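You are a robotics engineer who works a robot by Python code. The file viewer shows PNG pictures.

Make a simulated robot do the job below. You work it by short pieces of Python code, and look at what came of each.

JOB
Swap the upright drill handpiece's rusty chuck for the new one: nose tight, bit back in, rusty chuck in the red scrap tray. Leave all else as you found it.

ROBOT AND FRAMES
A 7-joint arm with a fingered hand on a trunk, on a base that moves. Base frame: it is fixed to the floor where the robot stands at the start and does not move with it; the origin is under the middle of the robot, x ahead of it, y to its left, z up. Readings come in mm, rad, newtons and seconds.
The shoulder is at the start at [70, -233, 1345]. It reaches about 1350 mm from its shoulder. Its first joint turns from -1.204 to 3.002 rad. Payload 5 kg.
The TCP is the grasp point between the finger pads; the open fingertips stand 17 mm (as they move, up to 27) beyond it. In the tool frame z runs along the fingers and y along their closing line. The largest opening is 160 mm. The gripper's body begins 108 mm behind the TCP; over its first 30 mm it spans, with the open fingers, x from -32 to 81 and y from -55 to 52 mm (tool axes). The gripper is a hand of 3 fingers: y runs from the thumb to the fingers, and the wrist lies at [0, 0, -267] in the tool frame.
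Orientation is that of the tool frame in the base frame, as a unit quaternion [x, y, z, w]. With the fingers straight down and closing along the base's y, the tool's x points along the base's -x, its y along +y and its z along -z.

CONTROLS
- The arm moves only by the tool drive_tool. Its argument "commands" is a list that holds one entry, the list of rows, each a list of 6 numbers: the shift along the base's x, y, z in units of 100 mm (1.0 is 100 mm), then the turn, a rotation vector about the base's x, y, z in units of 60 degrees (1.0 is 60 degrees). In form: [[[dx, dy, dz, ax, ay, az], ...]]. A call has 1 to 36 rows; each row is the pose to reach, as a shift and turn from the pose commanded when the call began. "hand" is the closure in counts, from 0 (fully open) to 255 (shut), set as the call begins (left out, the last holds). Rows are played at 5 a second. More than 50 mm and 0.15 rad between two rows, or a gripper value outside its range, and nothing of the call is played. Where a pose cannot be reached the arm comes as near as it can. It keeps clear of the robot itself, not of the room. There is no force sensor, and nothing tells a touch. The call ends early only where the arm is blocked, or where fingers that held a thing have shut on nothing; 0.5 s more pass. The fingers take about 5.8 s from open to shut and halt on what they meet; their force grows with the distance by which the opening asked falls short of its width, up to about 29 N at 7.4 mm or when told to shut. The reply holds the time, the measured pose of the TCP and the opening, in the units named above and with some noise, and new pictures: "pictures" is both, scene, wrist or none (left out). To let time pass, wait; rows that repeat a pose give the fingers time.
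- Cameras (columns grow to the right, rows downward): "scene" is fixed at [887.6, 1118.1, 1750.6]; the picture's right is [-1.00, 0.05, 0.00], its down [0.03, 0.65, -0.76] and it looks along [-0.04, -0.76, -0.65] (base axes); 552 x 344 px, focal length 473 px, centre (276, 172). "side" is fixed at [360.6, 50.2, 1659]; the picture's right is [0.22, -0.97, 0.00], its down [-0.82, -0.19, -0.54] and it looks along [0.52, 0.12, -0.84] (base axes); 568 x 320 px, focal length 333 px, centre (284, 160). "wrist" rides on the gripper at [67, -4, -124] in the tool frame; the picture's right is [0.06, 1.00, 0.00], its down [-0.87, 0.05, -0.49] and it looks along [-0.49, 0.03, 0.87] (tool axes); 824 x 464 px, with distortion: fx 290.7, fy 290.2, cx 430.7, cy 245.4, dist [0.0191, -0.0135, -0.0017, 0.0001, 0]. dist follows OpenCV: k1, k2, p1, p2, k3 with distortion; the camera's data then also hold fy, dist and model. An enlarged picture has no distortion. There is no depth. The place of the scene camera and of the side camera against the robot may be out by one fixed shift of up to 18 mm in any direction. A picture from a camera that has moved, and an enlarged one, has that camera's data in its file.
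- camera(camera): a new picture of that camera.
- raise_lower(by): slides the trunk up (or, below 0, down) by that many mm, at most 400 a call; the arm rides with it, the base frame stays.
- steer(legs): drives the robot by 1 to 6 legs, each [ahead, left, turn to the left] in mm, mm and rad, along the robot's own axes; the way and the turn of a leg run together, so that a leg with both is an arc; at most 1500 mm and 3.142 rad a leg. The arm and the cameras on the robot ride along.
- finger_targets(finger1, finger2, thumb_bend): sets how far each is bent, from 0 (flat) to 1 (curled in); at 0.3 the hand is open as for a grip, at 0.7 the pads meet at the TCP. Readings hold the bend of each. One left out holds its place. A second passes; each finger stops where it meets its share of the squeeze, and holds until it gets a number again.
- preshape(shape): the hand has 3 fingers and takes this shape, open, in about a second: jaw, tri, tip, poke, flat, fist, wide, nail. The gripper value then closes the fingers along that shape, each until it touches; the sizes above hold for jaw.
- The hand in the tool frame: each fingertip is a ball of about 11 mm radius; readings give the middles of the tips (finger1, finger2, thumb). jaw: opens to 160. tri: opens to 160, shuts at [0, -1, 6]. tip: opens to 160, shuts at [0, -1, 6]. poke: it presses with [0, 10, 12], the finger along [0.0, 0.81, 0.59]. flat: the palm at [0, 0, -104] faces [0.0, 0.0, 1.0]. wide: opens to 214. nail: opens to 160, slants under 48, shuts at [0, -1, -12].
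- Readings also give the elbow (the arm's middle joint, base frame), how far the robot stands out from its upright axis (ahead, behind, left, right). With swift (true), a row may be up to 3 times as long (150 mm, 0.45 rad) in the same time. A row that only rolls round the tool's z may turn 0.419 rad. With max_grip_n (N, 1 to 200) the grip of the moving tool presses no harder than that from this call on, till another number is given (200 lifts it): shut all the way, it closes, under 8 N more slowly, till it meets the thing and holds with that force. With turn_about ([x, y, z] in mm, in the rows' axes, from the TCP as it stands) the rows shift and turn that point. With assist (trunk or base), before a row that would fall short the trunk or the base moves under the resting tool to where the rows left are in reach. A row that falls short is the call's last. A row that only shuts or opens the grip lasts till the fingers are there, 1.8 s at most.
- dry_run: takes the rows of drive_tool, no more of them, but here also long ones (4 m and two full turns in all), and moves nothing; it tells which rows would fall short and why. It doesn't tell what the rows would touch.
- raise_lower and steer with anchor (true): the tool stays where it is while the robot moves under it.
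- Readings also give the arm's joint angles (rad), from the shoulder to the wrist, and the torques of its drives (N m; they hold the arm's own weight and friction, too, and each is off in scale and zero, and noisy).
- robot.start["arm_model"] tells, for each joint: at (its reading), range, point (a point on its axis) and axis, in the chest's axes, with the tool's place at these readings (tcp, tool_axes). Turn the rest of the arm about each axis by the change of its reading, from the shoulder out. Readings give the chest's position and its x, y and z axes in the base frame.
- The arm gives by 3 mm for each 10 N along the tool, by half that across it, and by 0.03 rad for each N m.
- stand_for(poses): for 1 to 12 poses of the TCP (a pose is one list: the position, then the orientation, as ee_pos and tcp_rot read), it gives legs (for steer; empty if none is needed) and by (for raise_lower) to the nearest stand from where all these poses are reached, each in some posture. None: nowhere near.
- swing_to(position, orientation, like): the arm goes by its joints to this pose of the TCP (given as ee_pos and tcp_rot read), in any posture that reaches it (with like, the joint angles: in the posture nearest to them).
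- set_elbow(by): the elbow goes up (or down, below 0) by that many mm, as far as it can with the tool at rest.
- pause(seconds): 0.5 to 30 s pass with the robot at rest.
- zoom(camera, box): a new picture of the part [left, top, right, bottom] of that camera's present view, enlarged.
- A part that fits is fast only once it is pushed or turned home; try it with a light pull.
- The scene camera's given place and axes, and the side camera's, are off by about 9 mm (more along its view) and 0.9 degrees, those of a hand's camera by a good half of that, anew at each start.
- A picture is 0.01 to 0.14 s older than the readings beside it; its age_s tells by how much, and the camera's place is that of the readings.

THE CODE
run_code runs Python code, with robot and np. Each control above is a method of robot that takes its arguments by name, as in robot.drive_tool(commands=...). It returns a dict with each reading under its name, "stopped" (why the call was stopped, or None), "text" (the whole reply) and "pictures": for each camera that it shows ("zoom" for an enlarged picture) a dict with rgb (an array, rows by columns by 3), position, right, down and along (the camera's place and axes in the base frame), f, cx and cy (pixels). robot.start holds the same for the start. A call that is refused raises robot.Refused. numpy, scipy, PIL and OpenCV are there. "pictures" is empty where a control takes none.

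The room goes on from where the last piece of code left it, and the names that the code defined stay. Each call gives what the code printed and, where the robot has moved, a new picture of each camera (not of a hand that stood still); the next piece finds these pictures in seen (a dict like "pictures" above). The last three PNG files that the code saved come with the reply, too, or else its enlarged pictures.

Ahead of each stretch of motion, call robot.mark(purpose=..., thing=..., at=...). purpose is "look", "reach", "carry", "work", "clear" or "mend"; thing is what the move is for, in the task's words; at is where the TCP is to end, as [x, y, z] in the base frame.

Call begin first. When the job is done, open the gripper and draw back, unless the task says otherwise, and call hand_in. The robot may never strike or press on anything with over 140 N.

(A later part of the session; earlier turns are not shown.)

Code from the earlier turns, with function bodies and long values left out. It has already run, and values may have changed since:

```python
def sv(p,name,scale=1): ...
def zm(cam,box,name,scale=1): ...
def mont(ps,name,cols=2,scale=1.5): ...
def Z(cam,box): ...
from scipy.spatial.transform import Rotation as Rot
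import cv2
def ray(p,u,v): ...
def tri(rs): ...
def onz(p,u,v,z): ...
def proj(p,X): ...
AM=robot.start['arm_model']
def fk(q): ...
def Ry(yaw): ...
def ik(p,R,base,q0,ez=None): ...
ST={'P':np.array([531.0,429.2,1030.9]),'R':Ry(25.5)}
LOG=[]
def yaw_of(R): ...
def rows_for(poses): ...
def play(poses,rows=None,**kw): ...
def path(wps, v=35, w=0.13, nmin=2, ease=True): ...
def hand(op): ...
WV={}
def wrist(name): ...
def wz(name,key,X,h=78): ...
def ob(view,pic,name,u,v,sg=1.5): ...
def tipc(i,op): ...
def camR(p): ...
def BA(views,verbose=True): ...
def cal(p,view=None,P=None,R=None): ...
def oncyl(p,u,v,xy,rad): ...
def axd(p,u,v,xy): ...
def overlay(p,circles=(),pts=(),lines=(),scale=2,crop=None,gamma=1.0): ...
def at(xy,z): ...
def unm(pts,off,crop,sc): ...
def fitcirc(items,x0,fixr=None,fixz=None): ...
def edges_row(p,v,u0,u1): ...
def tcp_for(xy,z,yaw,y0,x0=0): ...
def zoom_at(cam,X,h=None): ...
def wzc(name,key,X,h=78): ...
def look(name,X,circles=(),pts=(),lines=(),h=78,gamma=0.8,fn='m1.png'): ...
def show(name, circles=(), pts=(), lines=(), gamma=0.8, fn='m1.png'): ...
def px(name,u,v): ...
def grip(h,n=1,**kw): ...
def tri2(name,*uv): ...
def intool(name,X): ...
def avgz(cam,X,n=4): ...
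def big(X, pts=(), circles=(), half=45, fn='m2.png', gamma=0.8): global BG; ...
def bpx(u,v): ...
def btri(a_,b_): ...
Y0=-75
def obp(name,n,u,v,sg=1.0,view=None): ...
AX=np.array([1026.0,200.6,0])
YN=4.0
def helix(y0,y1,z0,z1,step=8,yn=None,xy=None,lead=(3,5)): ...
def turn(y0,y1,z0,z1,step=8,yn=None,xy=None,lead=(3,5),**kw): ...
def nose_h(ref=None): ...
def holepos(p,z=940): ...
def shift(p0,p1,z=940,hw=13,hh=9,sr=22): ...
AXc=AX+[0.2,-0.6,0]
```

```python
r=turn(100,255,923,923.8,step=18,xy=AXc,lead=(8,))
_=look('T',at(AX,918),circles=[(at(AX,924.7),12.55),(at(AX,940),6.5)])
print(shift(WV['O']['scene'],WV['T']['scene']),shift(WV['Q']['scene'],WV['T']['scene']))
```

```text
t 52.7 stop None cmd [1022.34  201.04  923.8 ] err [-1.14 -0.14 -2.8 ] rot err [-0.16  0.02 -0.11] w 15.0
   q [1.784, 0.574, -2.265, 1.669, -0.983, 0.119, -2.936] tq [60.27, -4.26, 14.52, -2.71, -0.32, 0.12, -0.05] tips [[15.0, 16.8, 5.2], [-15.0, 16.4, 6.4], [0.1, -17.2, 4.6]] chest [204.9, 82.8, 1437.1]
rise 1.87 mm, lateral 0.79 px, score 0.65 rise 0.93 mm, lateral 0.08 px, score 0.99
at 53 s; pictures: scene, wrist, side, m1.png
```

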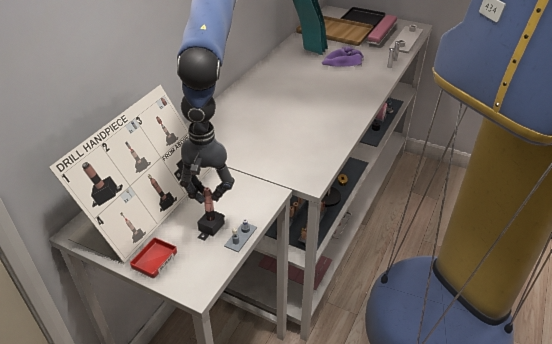

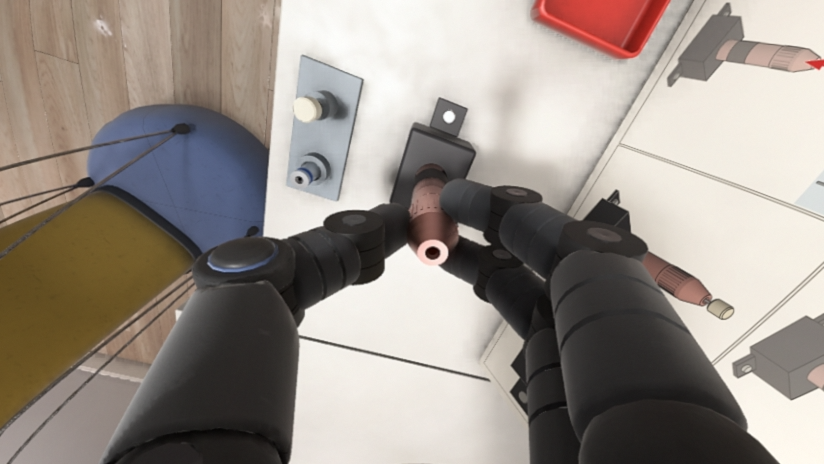

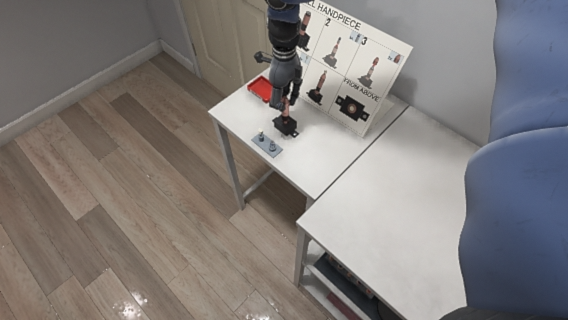

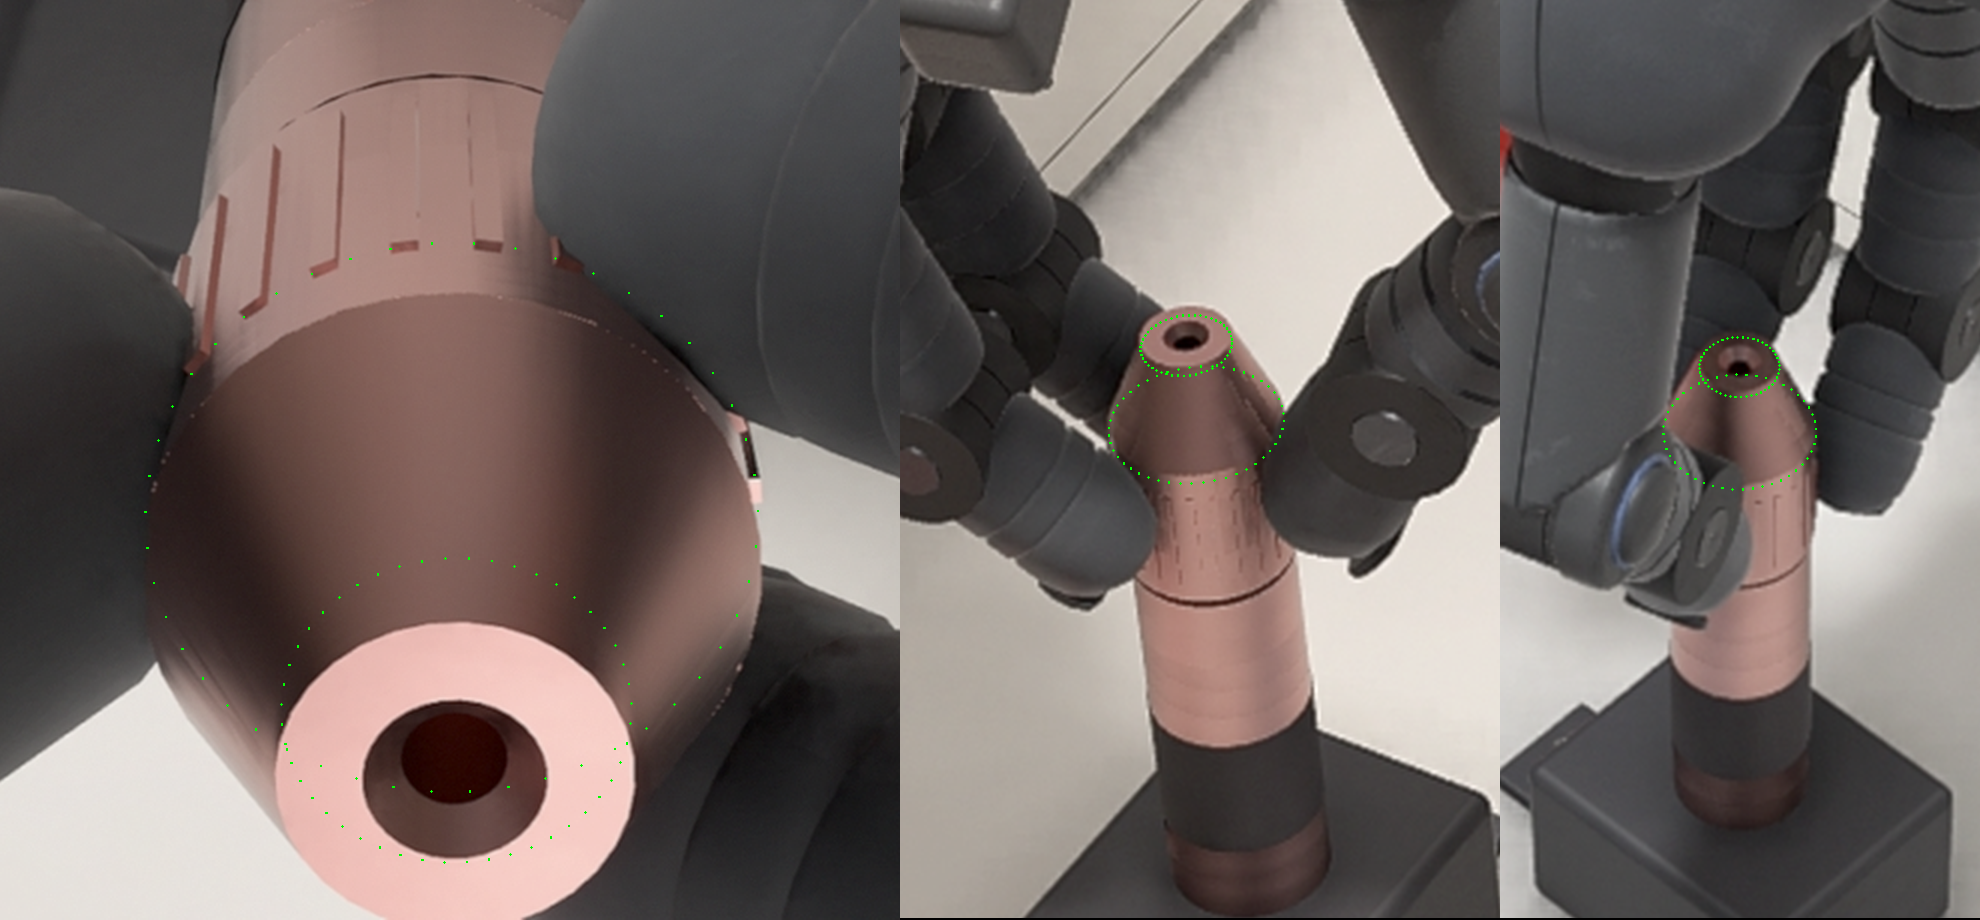

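```python
r=grip(hand(30))
r=turn(255,-85,923,922,step=23,yn=3.3,xy=AXc,lead=(10,))
r=grip(255)
r=turn(-85,100,922,924.2,step=18,xy=AXc+[0.4,-0.3,0],lead=(8,))
_=look('U',at(AX,918),circles=[(at(AX,924.7),12.55),(at(AX,940),6.5)])
print(shift(WV['O']['scene'],WV['U']['scene']),'expected',(325+335+185)/360)
```

```text
t 53.8 stop None cmd [1022.34  201.04  923.8 ] err [-2.14  0.86  0.7 ] rot err [-0.14  0.18 -0.27] w 30.3
   q [1.785, 0.576, -2.265, 1.669, -0.983, 0.12, -2.936] tq [55.6, -5.66, 14.25, -3.19, 0.15, -0.04, 0.13] tips [[14.6, 27.1, 7.3], [-14.9, 26.5, 6.3], [0.0, -26.2, 4.0]] chest [204.7, 82.1, 1437.5]
t 57.7 stop None cmd [1022.91  199.71  922.  ] err [ 0.09  0.49 -0.4 ] rot err [ 0.01 -0.16 -0.22] w 29.8
   q [1.431, 0.696, -1.67, 1.614, -1.386, -0.122, 2.843] tq [54.22, -0.69, 15.64, 1.46, 0.07, -0.34, 0.3] tips [[14.6, 27.1, 7.3], [-14.9, 26.5, 6.3], [0.3, -27.9, 5.9]] chest [204.1, 82.1, 1436.3]
t 59.2 stop None cmd [1022.91  199.71  922.  ] err [ 0.29  0.49 -0.8 ] rot err [ 0.08  0.08 -0.06] w 12.6
   q [1.431, 0.696, -1.67, 1.613, -1.386, -0.12, 2.84] tq [55.92, -1.3, 16.69, 1.1, 0.66, -0.48, 0.11] tips [[14.3, 16.2, 6.1], [-15.3, 14.9, 5.5], [-0.1, -17.4, 5.0]] chest [204.4, 81.7, 1436.3]
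t 62.0 stop None cmd [1030.54  200.39  924.2 ] err [-2.24  2.71 -2.  ] rot err [ 0.21  0.42 -0.02] w 11.8
   q [1.702, 0.623, -2.11, 1.634, -1.1, 0.08, -0.302] tq [59.85, -1.99, 14.47, -2.97, -1.84, -1.27, 0.01] tips [[14.8, 16.4, 6.7], [-15.3, 14.9, 5.5], [-0.2, -17.1, 3.5]] chest [204.9, 82.7, 1433.4]
rise 2.44 mm, lateral 0.04 px, score 0.97 expected 2.3472222222222223
at 62 s; pictures: scene, wrist, side, m1.png
```

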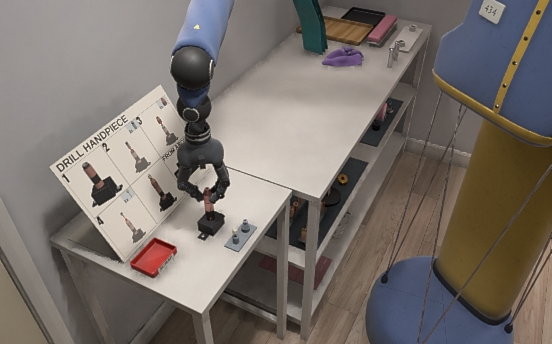

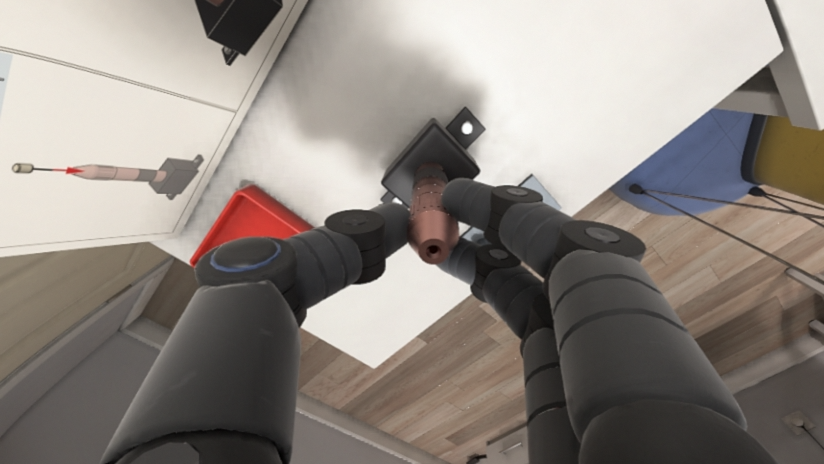

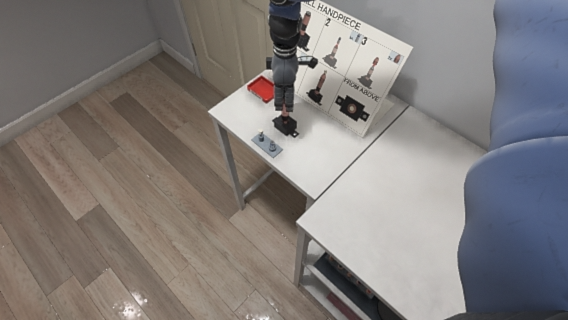

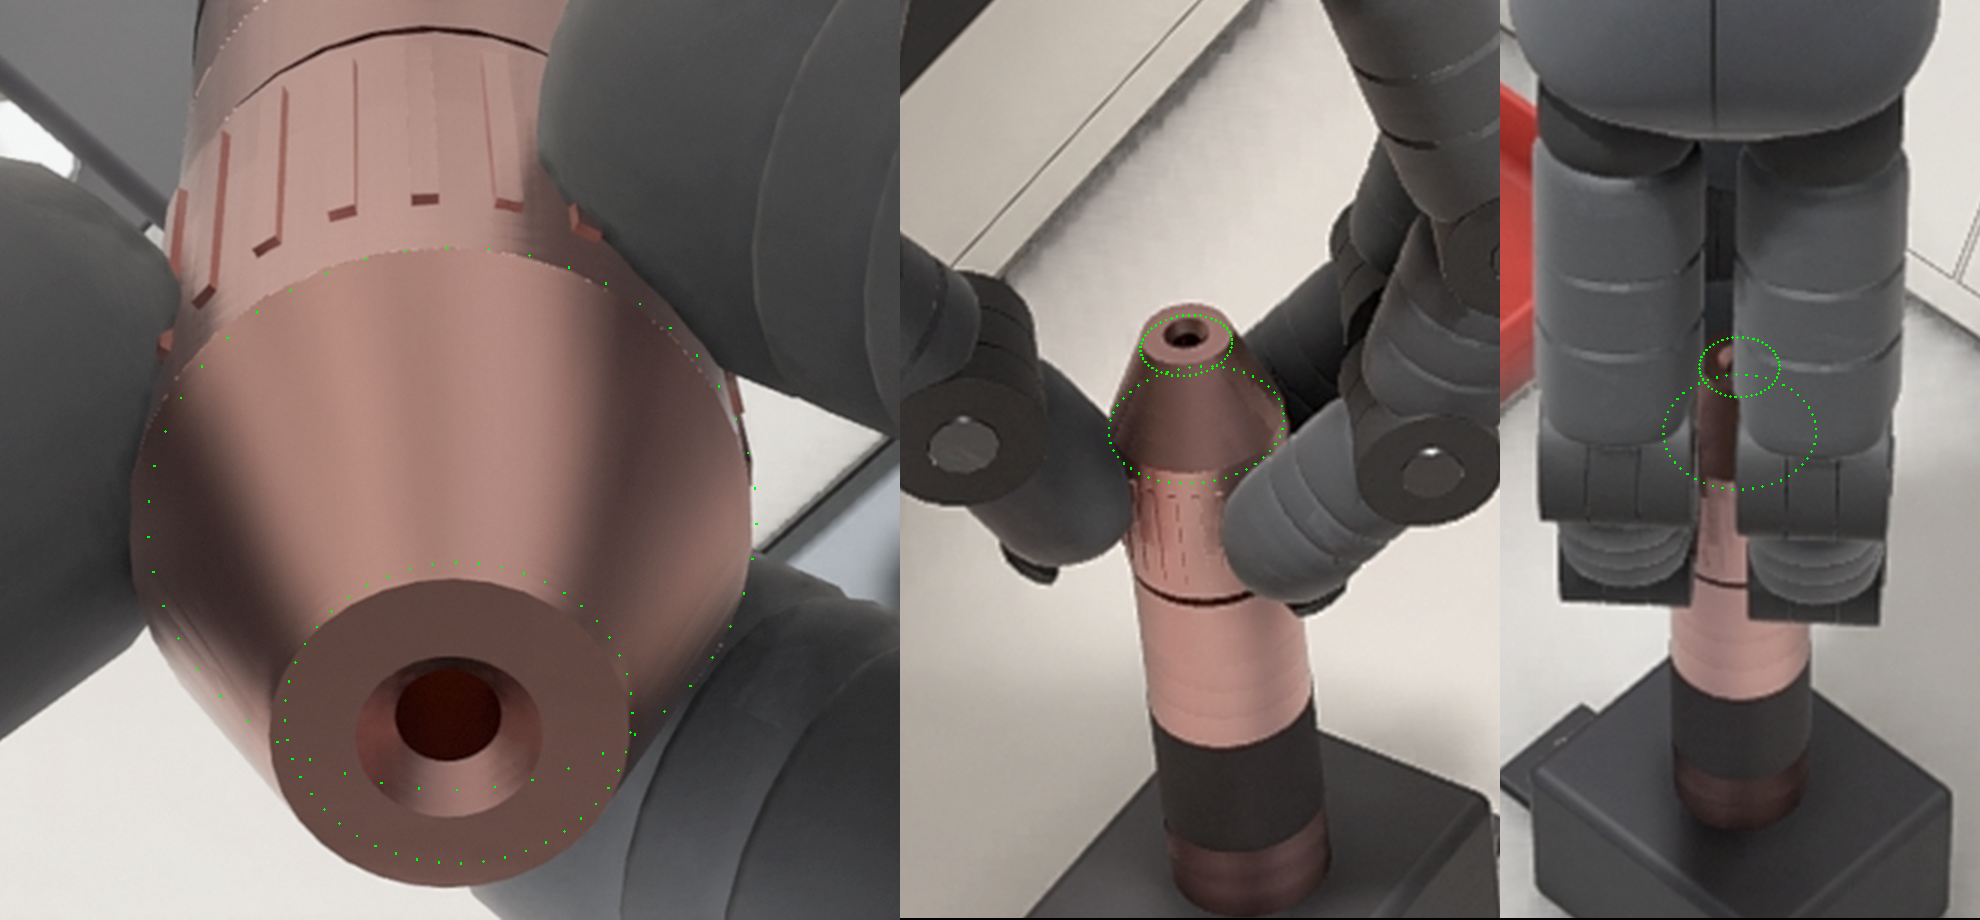

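```python
def jac(r):
    q=np.array(r['joint angles']);T=np.eye(4);ax_=[];pt_=[]
    for i in range(7):
        ax=np.array(AM['axis'][i]);ax/=np.linalg.norm(ax);pt=np.array(AM['point'][i])
        pt_.append(T[:3,:3]@pt+T[:3,3]);ax_.append(T[:3,:3]@ax)
        R=Rot.from_rotvec(ax*(q[i]-AM['at'][i])).as_matrix();Ti=np.eye(4);Ti[:3,:3]=R;Ti[:3,3]=pt-R@pt;T=T@Ti
    tcp=T[:3,:3]@np.array(AM['tcp'])+T[:3,3];Cx=np.array(r['chest axes']).T
    return np.array([Cx@np.cross(a_,tcp-p_) for a_,p_ in zip(ax_,pt_)])/1000
def side_force(r):
    J=jac(r);t=np.array(r['joint torques'])[4:6]-[0.16,-0.08]
    return np.linalg.solve(J[4:6,:2],t)   # force the hand puts on the thing
for P,R,rr in LOG[-13:]: print(round(yaw_of(R)),rr['grip_width'],P[:2]+R.apply([0,4,0])[:2]-AX[:2],side_force(rr))
```

```text
-75 34.3 [ 1.16 -0.19] [0.04 0.22]
-75 14.9 [ 1.16 -0.19] [ 1.06 -1.71]
100 14.6 [0. 0.] [ 2.5 -2.7]
-110 14.6 [ 0.2 -0.6] [ 3.92 -3.91]
-110 31.1 [ 0.2 -0.6] [0.34 0.15]
-80 31.5 [ 0.89 -0.48] [0.31 0.36]
-80 16.0 [ 0.89 -0.48] [-1.25  0.41]
100 15.1 [ 0.2 -0.6] [ 3.07 -3.82]
-105 15.0 [ 0.2 -0.6] [-0.83 -1.29]
-105 30.3 [ 0.2 -0.6] [-0.15 -0.02]
-85 29.8 [ 0.9  -0.54] [ 0.9  -0.45]
-85 12.6 [ 0.9  -0.54] [1.76 1.04]
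100 11.8 [ 0.6 -0.9] [ 3.73 -6.07]
at 62 s; pictures: none, as the robot has not moved
```

```python
AXc=AX+[-0.3,0.2,0]
r=turn(100,255,924.2,925,step=18,xy=AXc,lead=(8,));print(side_force(r))
_=look('V',at(AX,918),circles=[(at(AX,924.7),12.55),(at(AX,940),6.5)])
print(shift(WV['Q']['scene'],WV['V']['scene']),'expected',(335+340)/360)
```

```text
t 64.4 stop None cmd [1021.84  201.84  925.  ] err [-1.14 -0.44 -2.6 ] rot err [ 0.23 -0.11  0.05] w 11.7
   q [1.806, 0.565, -2.302, 1.677, -0.949, 0.129, -2.927] tq [63.68, -7.63, 16.78, -3.65, 1.54, -0.59, 0.03] tips [[14.8, 16.4, 6.7], [-15.3, 14.9, 5.5], [-0.2, -17.1, 3.5]] chest [205.2, 82.5, 1437.4]
[2.08 3.76]
rise 1.80 mm, lateral 0.02 px, score 0.99 expected 1.875
at 64 s; pictures: scene, wrist, side, m1.png
```

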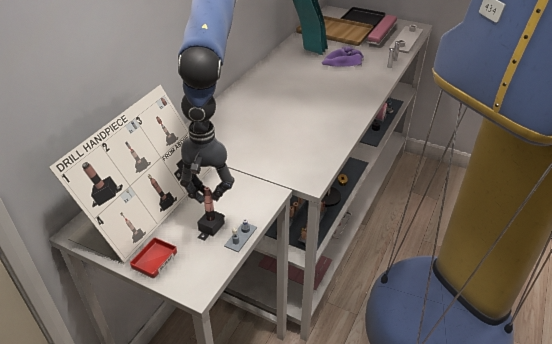

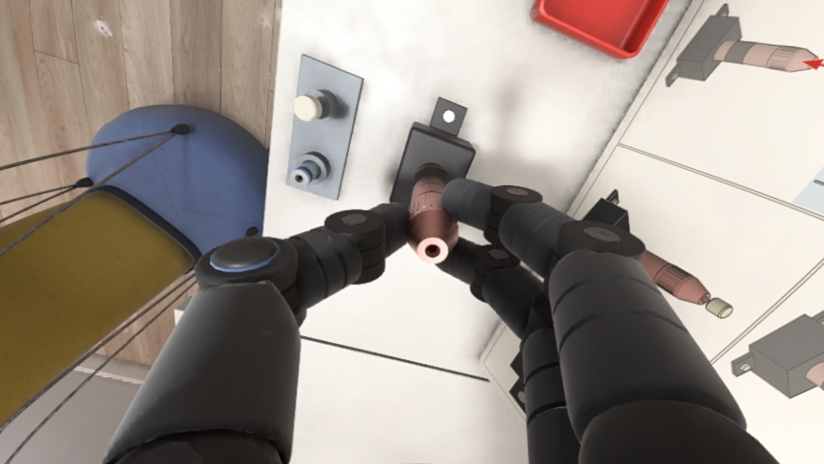

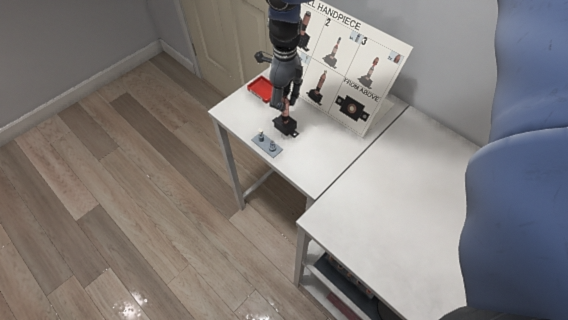

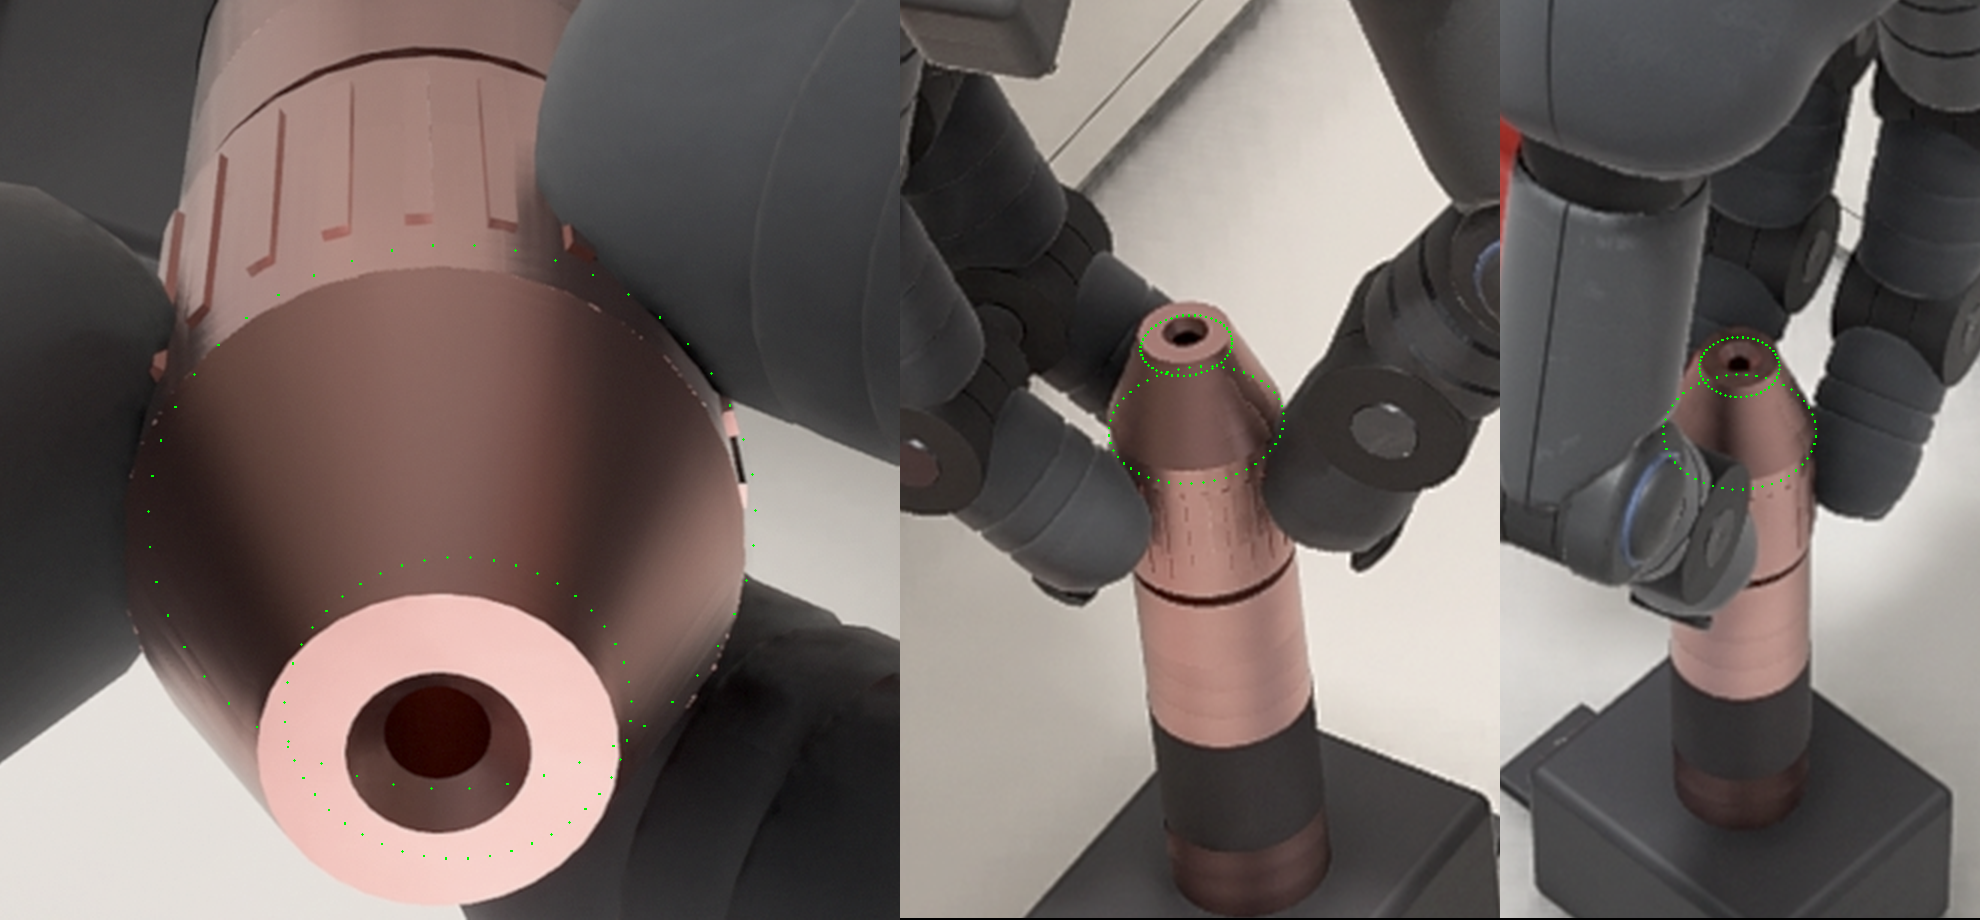

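```python
AXc=AX+[-0.2,-0.1,0]
r=grip(hand(30))
r=turn(255,-85,924,922.6,step=23,yn=3.5,xy=AXc,lead=(10,))
r=grip(255)
r=turn(-85,100,922.6,924.8,step=18,xy=AXc,yn=3.7,lead=(8,));print(side_force(r))
_=look('W',at(AX,918),circles=[(at(AX,924.7),12.55),(at(AX,940),6.5)])
print(shift(WV['O']['scene'],WV['W']['scene']),'expected',(325+335+340+185)/360)
```

```text
t 65.6 stop None cmd [1021.84  201.84  925.  ] err [-1.04  0.86  1.1 ] rot err [ 0.09  0.07 -0.11] w 31.1
   q [1.808, 0.564, -2.3, 1.676, -0.953, 0.134, -2.922] tq [54.9, -4.59, 12.62, -2.75, 0.15, -0.08, 0.2] tips [[15.1, 26.1, 6.3], [-15.4, 27.0, 6.2], [1.1, -27.1, 4.7]] chest [204.3, 83.3, 1437.1]
t 69.5 stop None cmd [1022.31  200.19  922.6 ] err [-1.31  1.31  0.4 ] rot err [0.24 0.09 0.11] w 30.7
   q [1.45, 0.696, -1.696, 1.614, -1.368, -0.105, 2.841] tq [53.71, -1.02, 16.38, 0.75, 0.3, 0.06, 0.14] tips [[15.1, 26.1, 6.3], [-15.2, 26.5, 6.3], [1.1, -27.1, 4.7]] chest [205.1, 82.6, 1434.1]
t 70.9 stop None cmd [1022.31  200.19  922.6 ] err [-0.71 -0.09  0.5 ] rot err [0.23 0.25 0.11] w 12.9
   q [1.449, 0.696, -1.696, 1.616, -1.368, -0.105, 2.838] tq [55.66, -0.66, 15.9, -0.7, 0.4, -0.99, 0.01] tips [[15.0, 17.8, 5.8], [-15.4, 17.5, 6.1], [-0.6, -17.4, 5.1]] chest [205.1, 82.3, 1434.2]
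t 73.9 stop None cmd [1029.44  201.14  924.8 ] err [-0.54 -0.54 -0.6 ] rot err [-0.03  0.32 -0.18] w 13.0
   q [1.717, 0.616, -2.136, 1.639, -1.086, 0.084, -0.288] tq [56.59, -3.96, 15.61, -0.15, 0.18, -0.15, 0.04] tips [[15.0, 17.8, 5.8], [-15.4, 17.5, 6.1], [0.5, -16.5, 3.1]] chest [205.4, 82.4, 1434.6]
[0.27 0.02]
rise 6.18 mm, lateral 1.99 px, score 0.97 expected 3.2916666666666665
at 74 s; pictures: scene, wrist, side, m1.png
```

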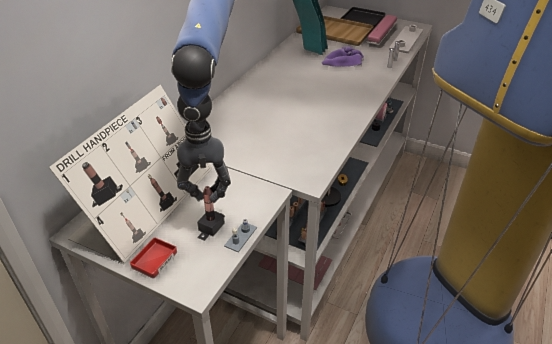

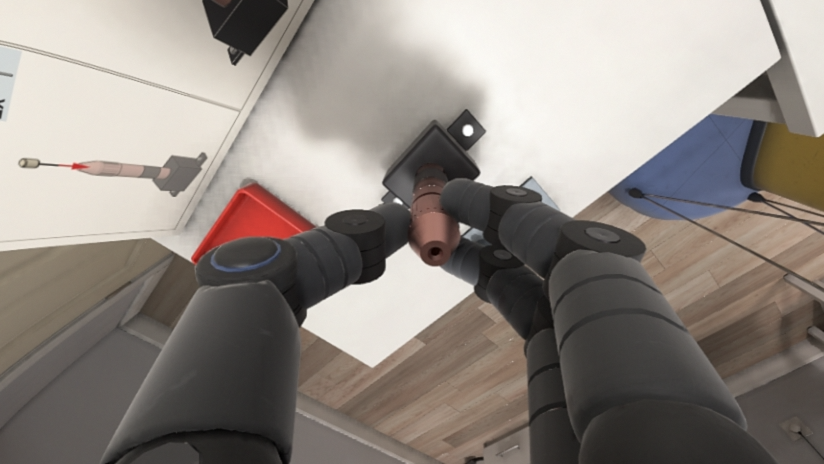

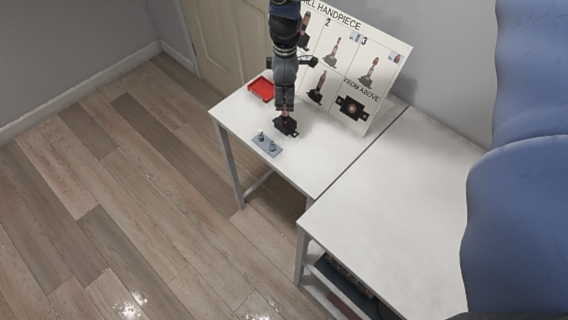

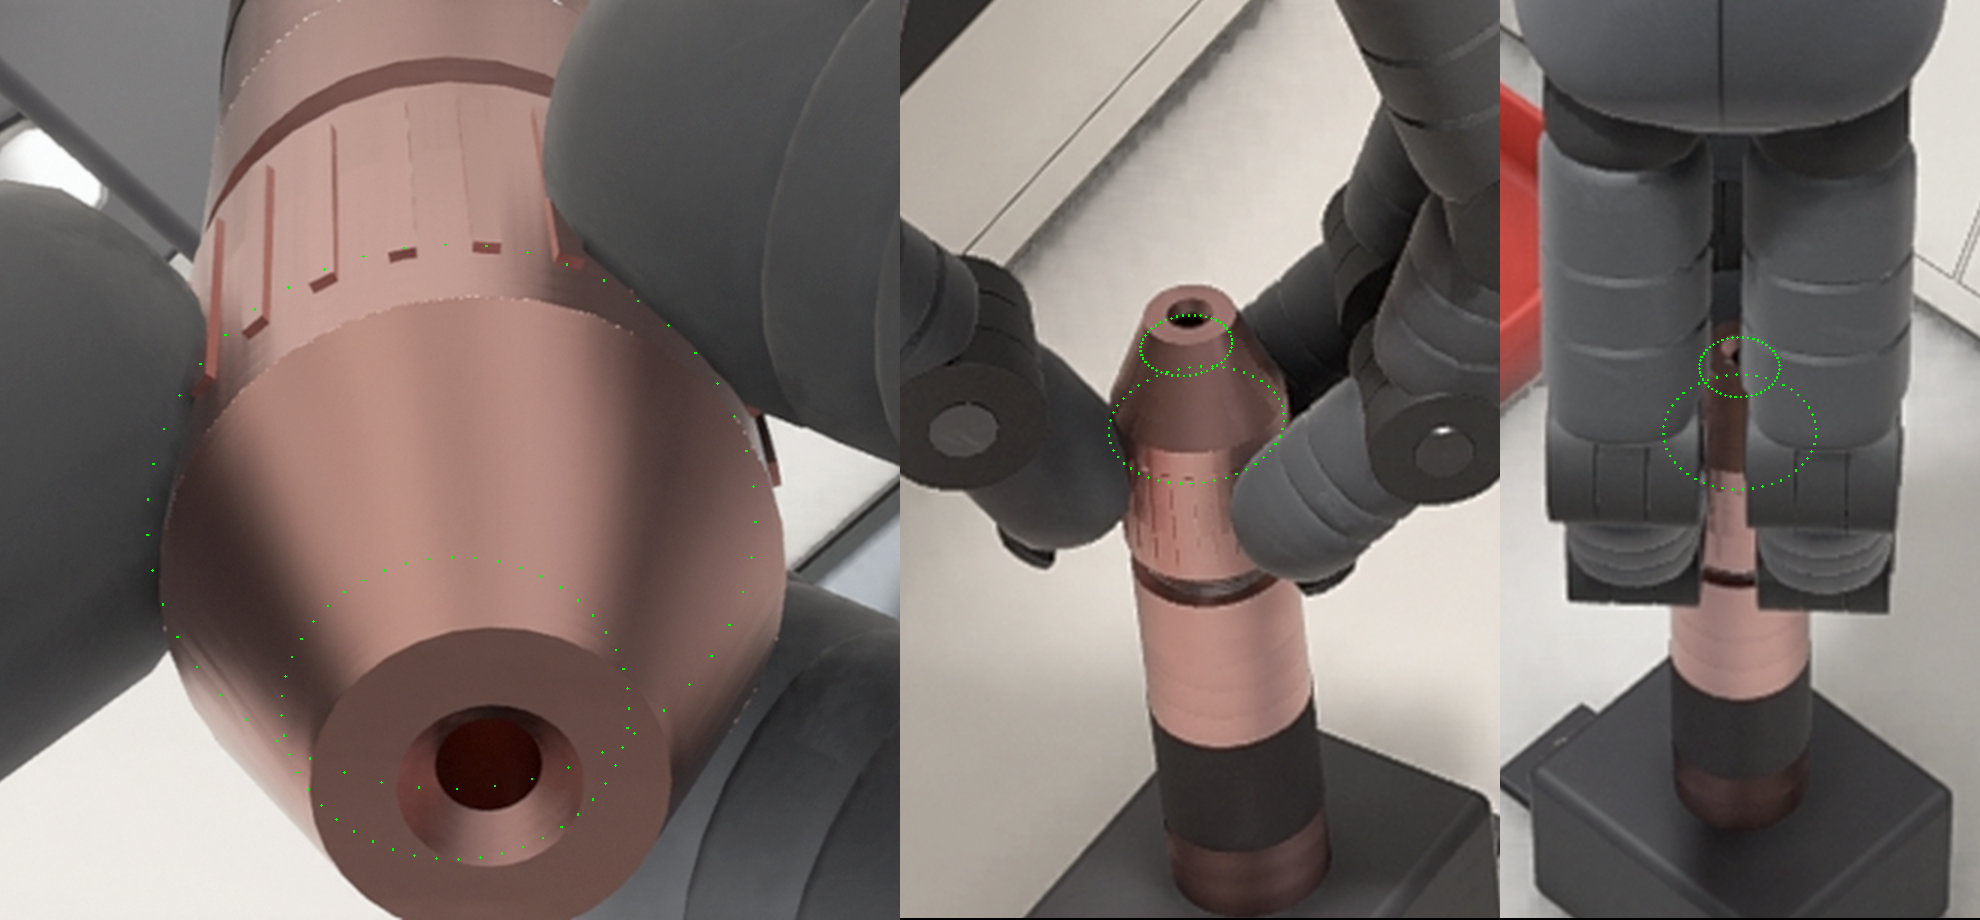

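```python
print('seam z',oncyl(*px('V',1205,605),AX,12))
X,e=tri2('Q',(1345,588),(1693,624));print('nail',intool('Q',X),e)
X,e=tri2('Q',(1345,588),(1617,597));print('nail',intool('Q',X),e)
X,e=tri2('W',(490,786),(1190,313));print('nose top',X,intool('W',X),e)
NS=np.array([945,110,0.])
robot.mark(purpose='carry',thing='nose',at=[949,111,818])
P=ST['P'][:2].copy();R=Ry(100)
r=play([(at(P,z),R) for z in (927,932,940,950,960,966)],max_grip_n=12)
_=look('X',at(AX,935),circles=[(at(AX,902),12)],pts=[at(AX,z) for z in (910,920,930,940,950)],h=90)
```

```text
seam z 900.3225411382814
nail [ -1.86 -15.34  26.07] [0.66, 0.66]
nail [  7.86 -21.54  17.08] [1.05, 1.05]
nose top [1024.93  200.13  945.73] [  0.21   4.62 -20.93] [0.04, 0.04]
t 75.4 stop None cmd [1029.44  201.14  966.  ] err [-0.64  1.16 -0.5 ] rot err [ 0.09 -0.07 -0.02] w 13.9
   q [1.763, 0.63, -2.112, 1.669, -1.131, 0.108, -0.279] tq [55.05, -5.6, 15.11, -2.52, 0.02, 0.0, -0.07] tips [[14.9, 17.8, 5.9], [-15.5, 17.9, 5.7], [0.1, -18.1, 4.4]] chest [205.2, 82.4, 1434.6]
at 75 s; pictures: scene, wrist, side, m1.png
```

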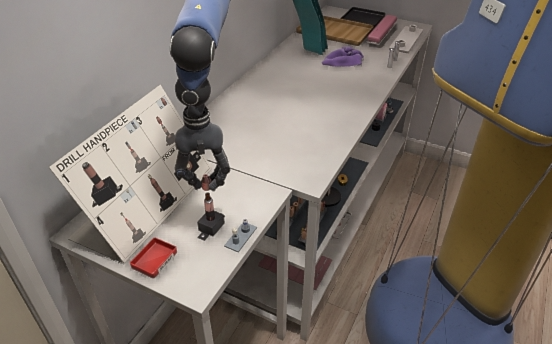

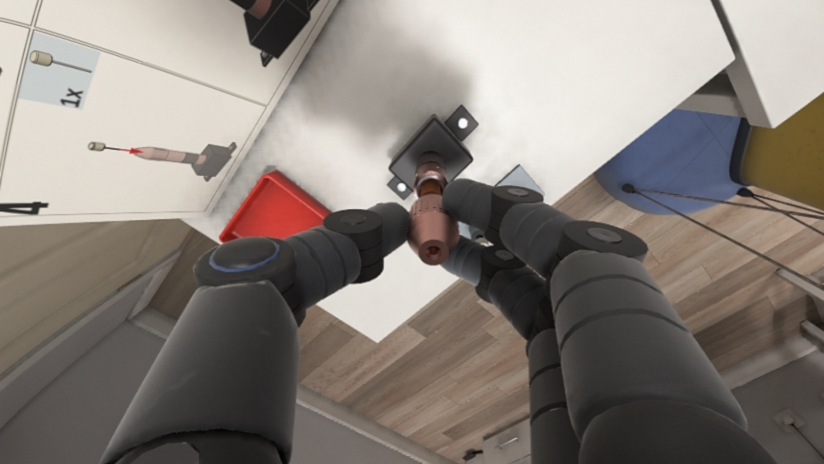

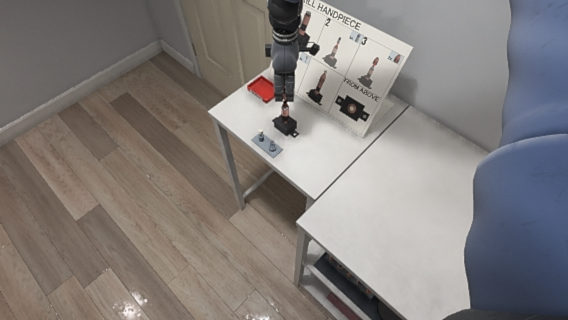

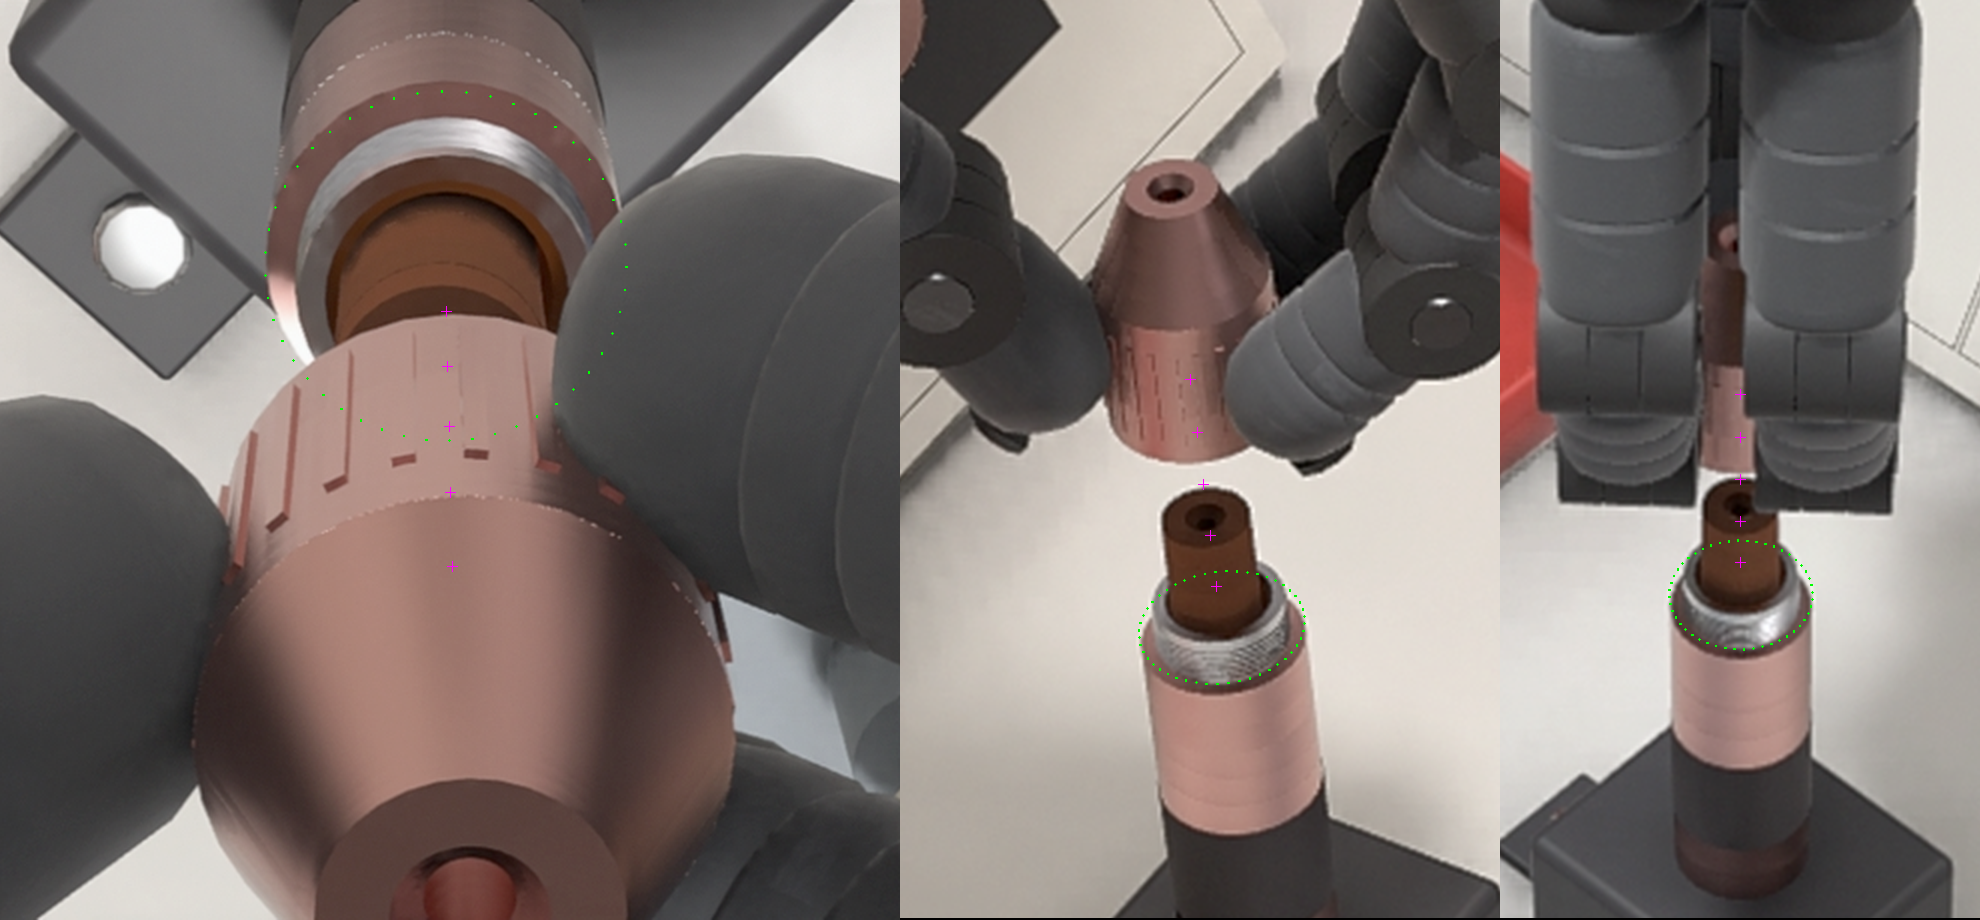

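```python
oc,e=tri2('X',(1205,517),(1740,505));print('old chuck',oc,e)
print('thread top',oncyl(*px('X',1220,643),AX,9.7),'r',axd(*px('X',1153,615),AX),axd(*px('X',1288,605),AX),'bore',axd(*px('X',1166,598),AX),axd(*px('X',1272,594),AX))
T=tcp_for(NS,819,100,4)
ps=path([((1005,170,962),R),((962,124,915),R),(at(T[0],860),R),(at(T[0],835),R)],v=24)+[(at(T[0],z),R) for z in (827,821.5,819)]
r=play(ps)
_=look('Y',at(NS,818),circles=[(at(NS,800),12.5),(at(NS,840),6.5)],h=90)
```

```text
old chuck [1026.34  200.72  923.71] [0.11, 0.11]
thread top 907.8598282753067 r 9.606854108482576 -9.82731621948658 bore 7.438917451155961 -7.729543033871327
t 78.3 stop None cmd [948.94 110.69 819.  ] err [0.26 1.51 0.8 ] rot err [-0.09  0.07 -0.02] w 14.0
   q [1.559, 0.764, -2.133, 1.801, -1.016, -0.136, -0.298] tq [49.36, -2.24, 13.85, 1.74, 0.33, -0.05, 0.12] tips [[15.5, 16.7, 5.7], [-15.5, 17.9, 5.7], [0.1, -18.1, 4.4]] chest [203.7, 81.6, 1436.3]
at 78 s; pictures: scene, wrist, side, m1.png
```

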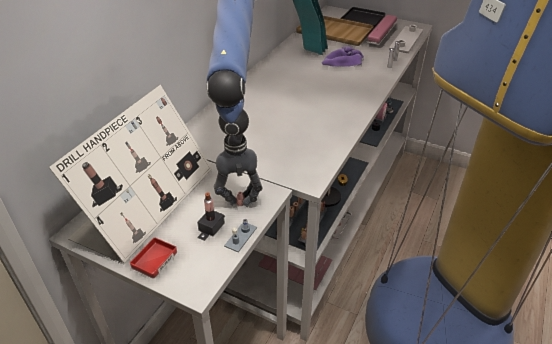

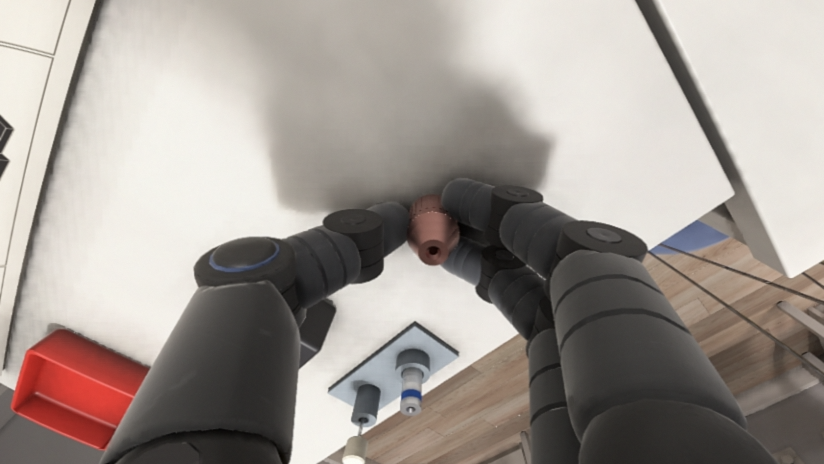

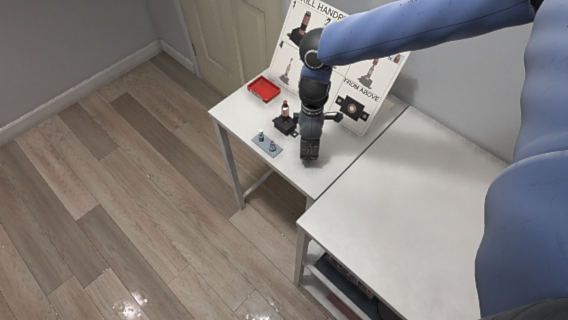

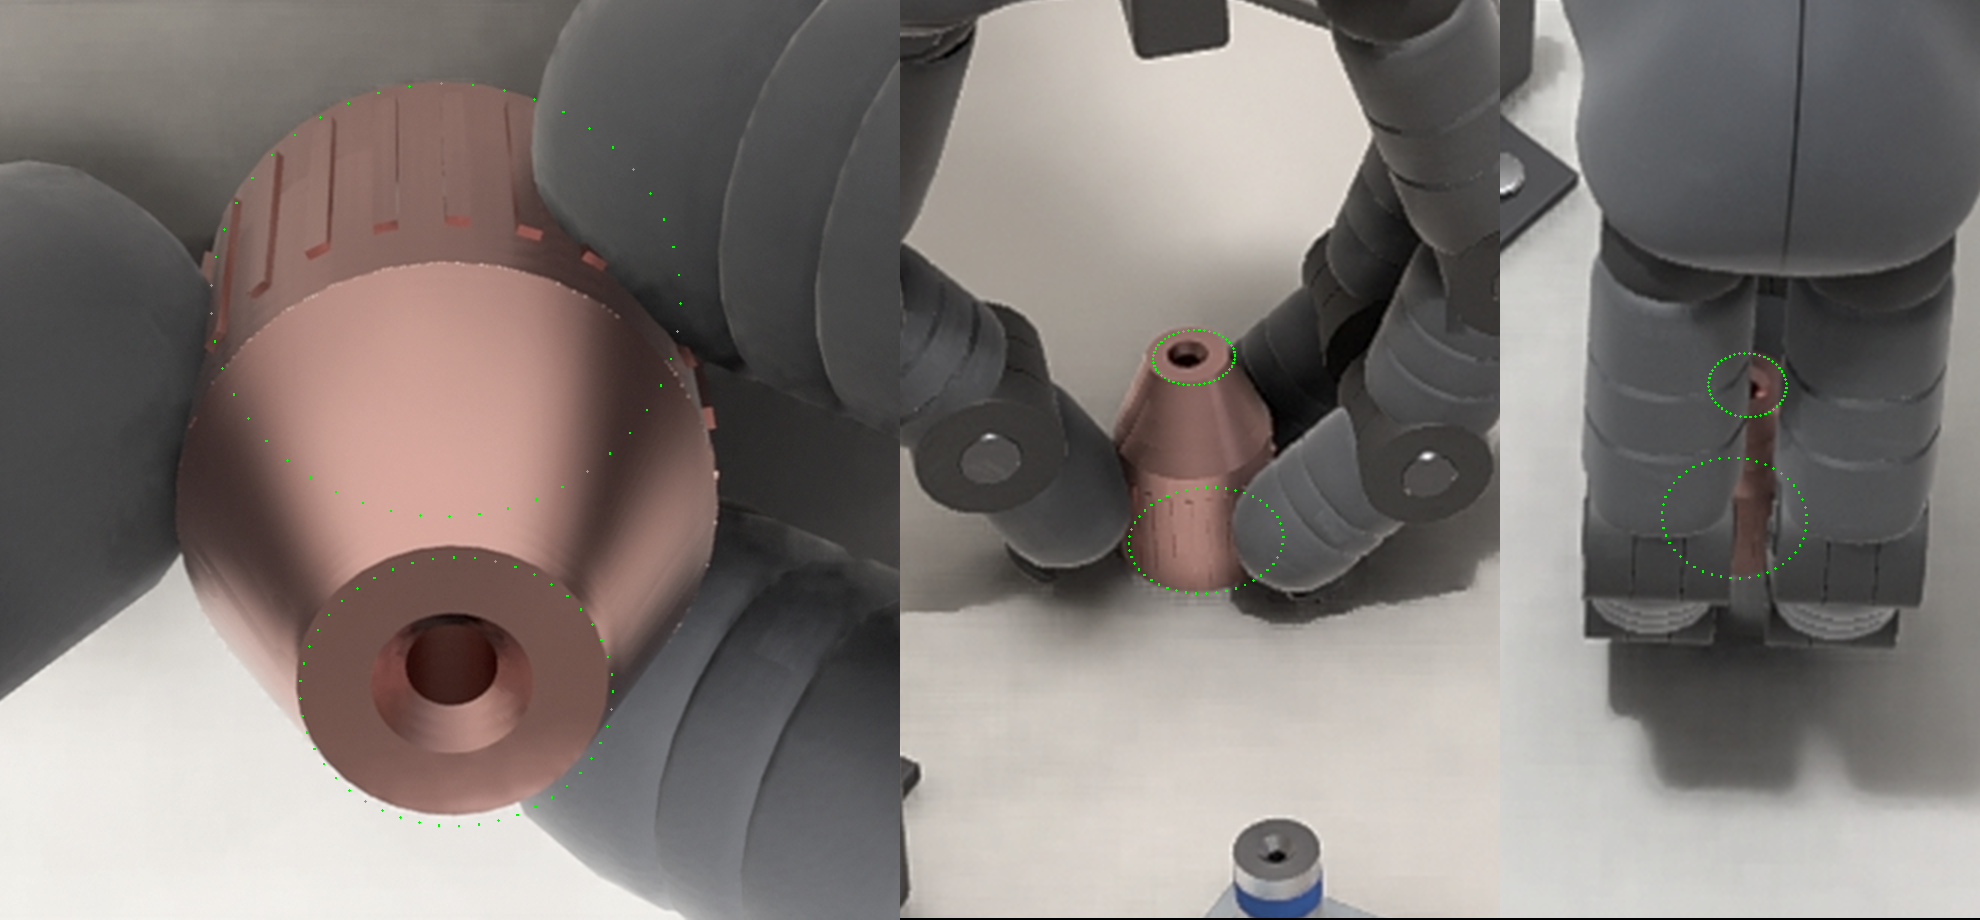

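```python
def ontoolx(name,u,v,x):
    o,d=ray(*px(name,u,v));o=intool(name,o);d=WV[name]['R'].inv().apply(d);return o+d*(x-o[0])/d[0]
for uv in [(1224,467),(1237,477),(1270,467),(1285,448)]: print('nail',ontoolx('J',*uv,-26))
P_nose_table=ST['P'].copy()
robot.mark(purpose='clear',thing='nose',at=[949,111,870])
r=grip(hand(30))
_=look('Z',at(NS,818),circles=[(at(NS,800),12.5),(at(NS,840),6.5)],h=90,fn='m0.png')
T=tcp_for(AX,950,100,5.6,-0.2)
robot.mark(purpose='reach',thing='rusty chuck',at=[1031.5,201.5,925.5])
r=play(path([(at(ST['P'],868),R),((962,125,925),R),((1000,166,962),R),((1026,196,962),R),T],v=24))
_=look('AA',at(AX,925),circles=[(at(AX,923.7),6.5),(at(AX,907.9),9.7),(at(AX,900),12)])
```

```text
nail [-26.     7.67  10.54]
nail [-26.     9.24  12.66]
nail [-26.    13.85  11.78]
nail [-26.    16.18   8.82]
t 79.5 stop None cmd [948.94 110.69 819.  ] err [0.16 1.71 1.1 ] rot err [-0.09  0.07 -0.02] w 29.2
   q [1.559, 0.764, -2.133, 1.801, -1.016, -0.136, -0.298] tq [47.98, -2.97, 14.58, 1.36, 0.08, 0.0, 0.0] tips [[14.7, 25.0, 7.1], [-15.4, 25.1, 6.3], [0.6, -27.7, 5.6]] chest [203.6, 81.6, 1436.2]
t 82.5 stop None cmd [1031.55  201.38  950.  ] err [-0.45 -0.98  0.1 ] rot err [-0.09  0.07 -0.02] w 29.9
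   q [1.709, 0.639, -2.063, 1.646, -1.155, 0.077, -0.304] tq [56.03, -5.15, 15.98, -1.21, 0.34, -0.2, 0.15] tips [[15.2, 26.2, 6.8], [-15.4, 25.1, 6.3], [0.6, -27.7, 5.6]] chest [204.6, 82.1, 1435.6]
at 83 s; pictures: scene, wrist, side, m0.png, m1.png
```

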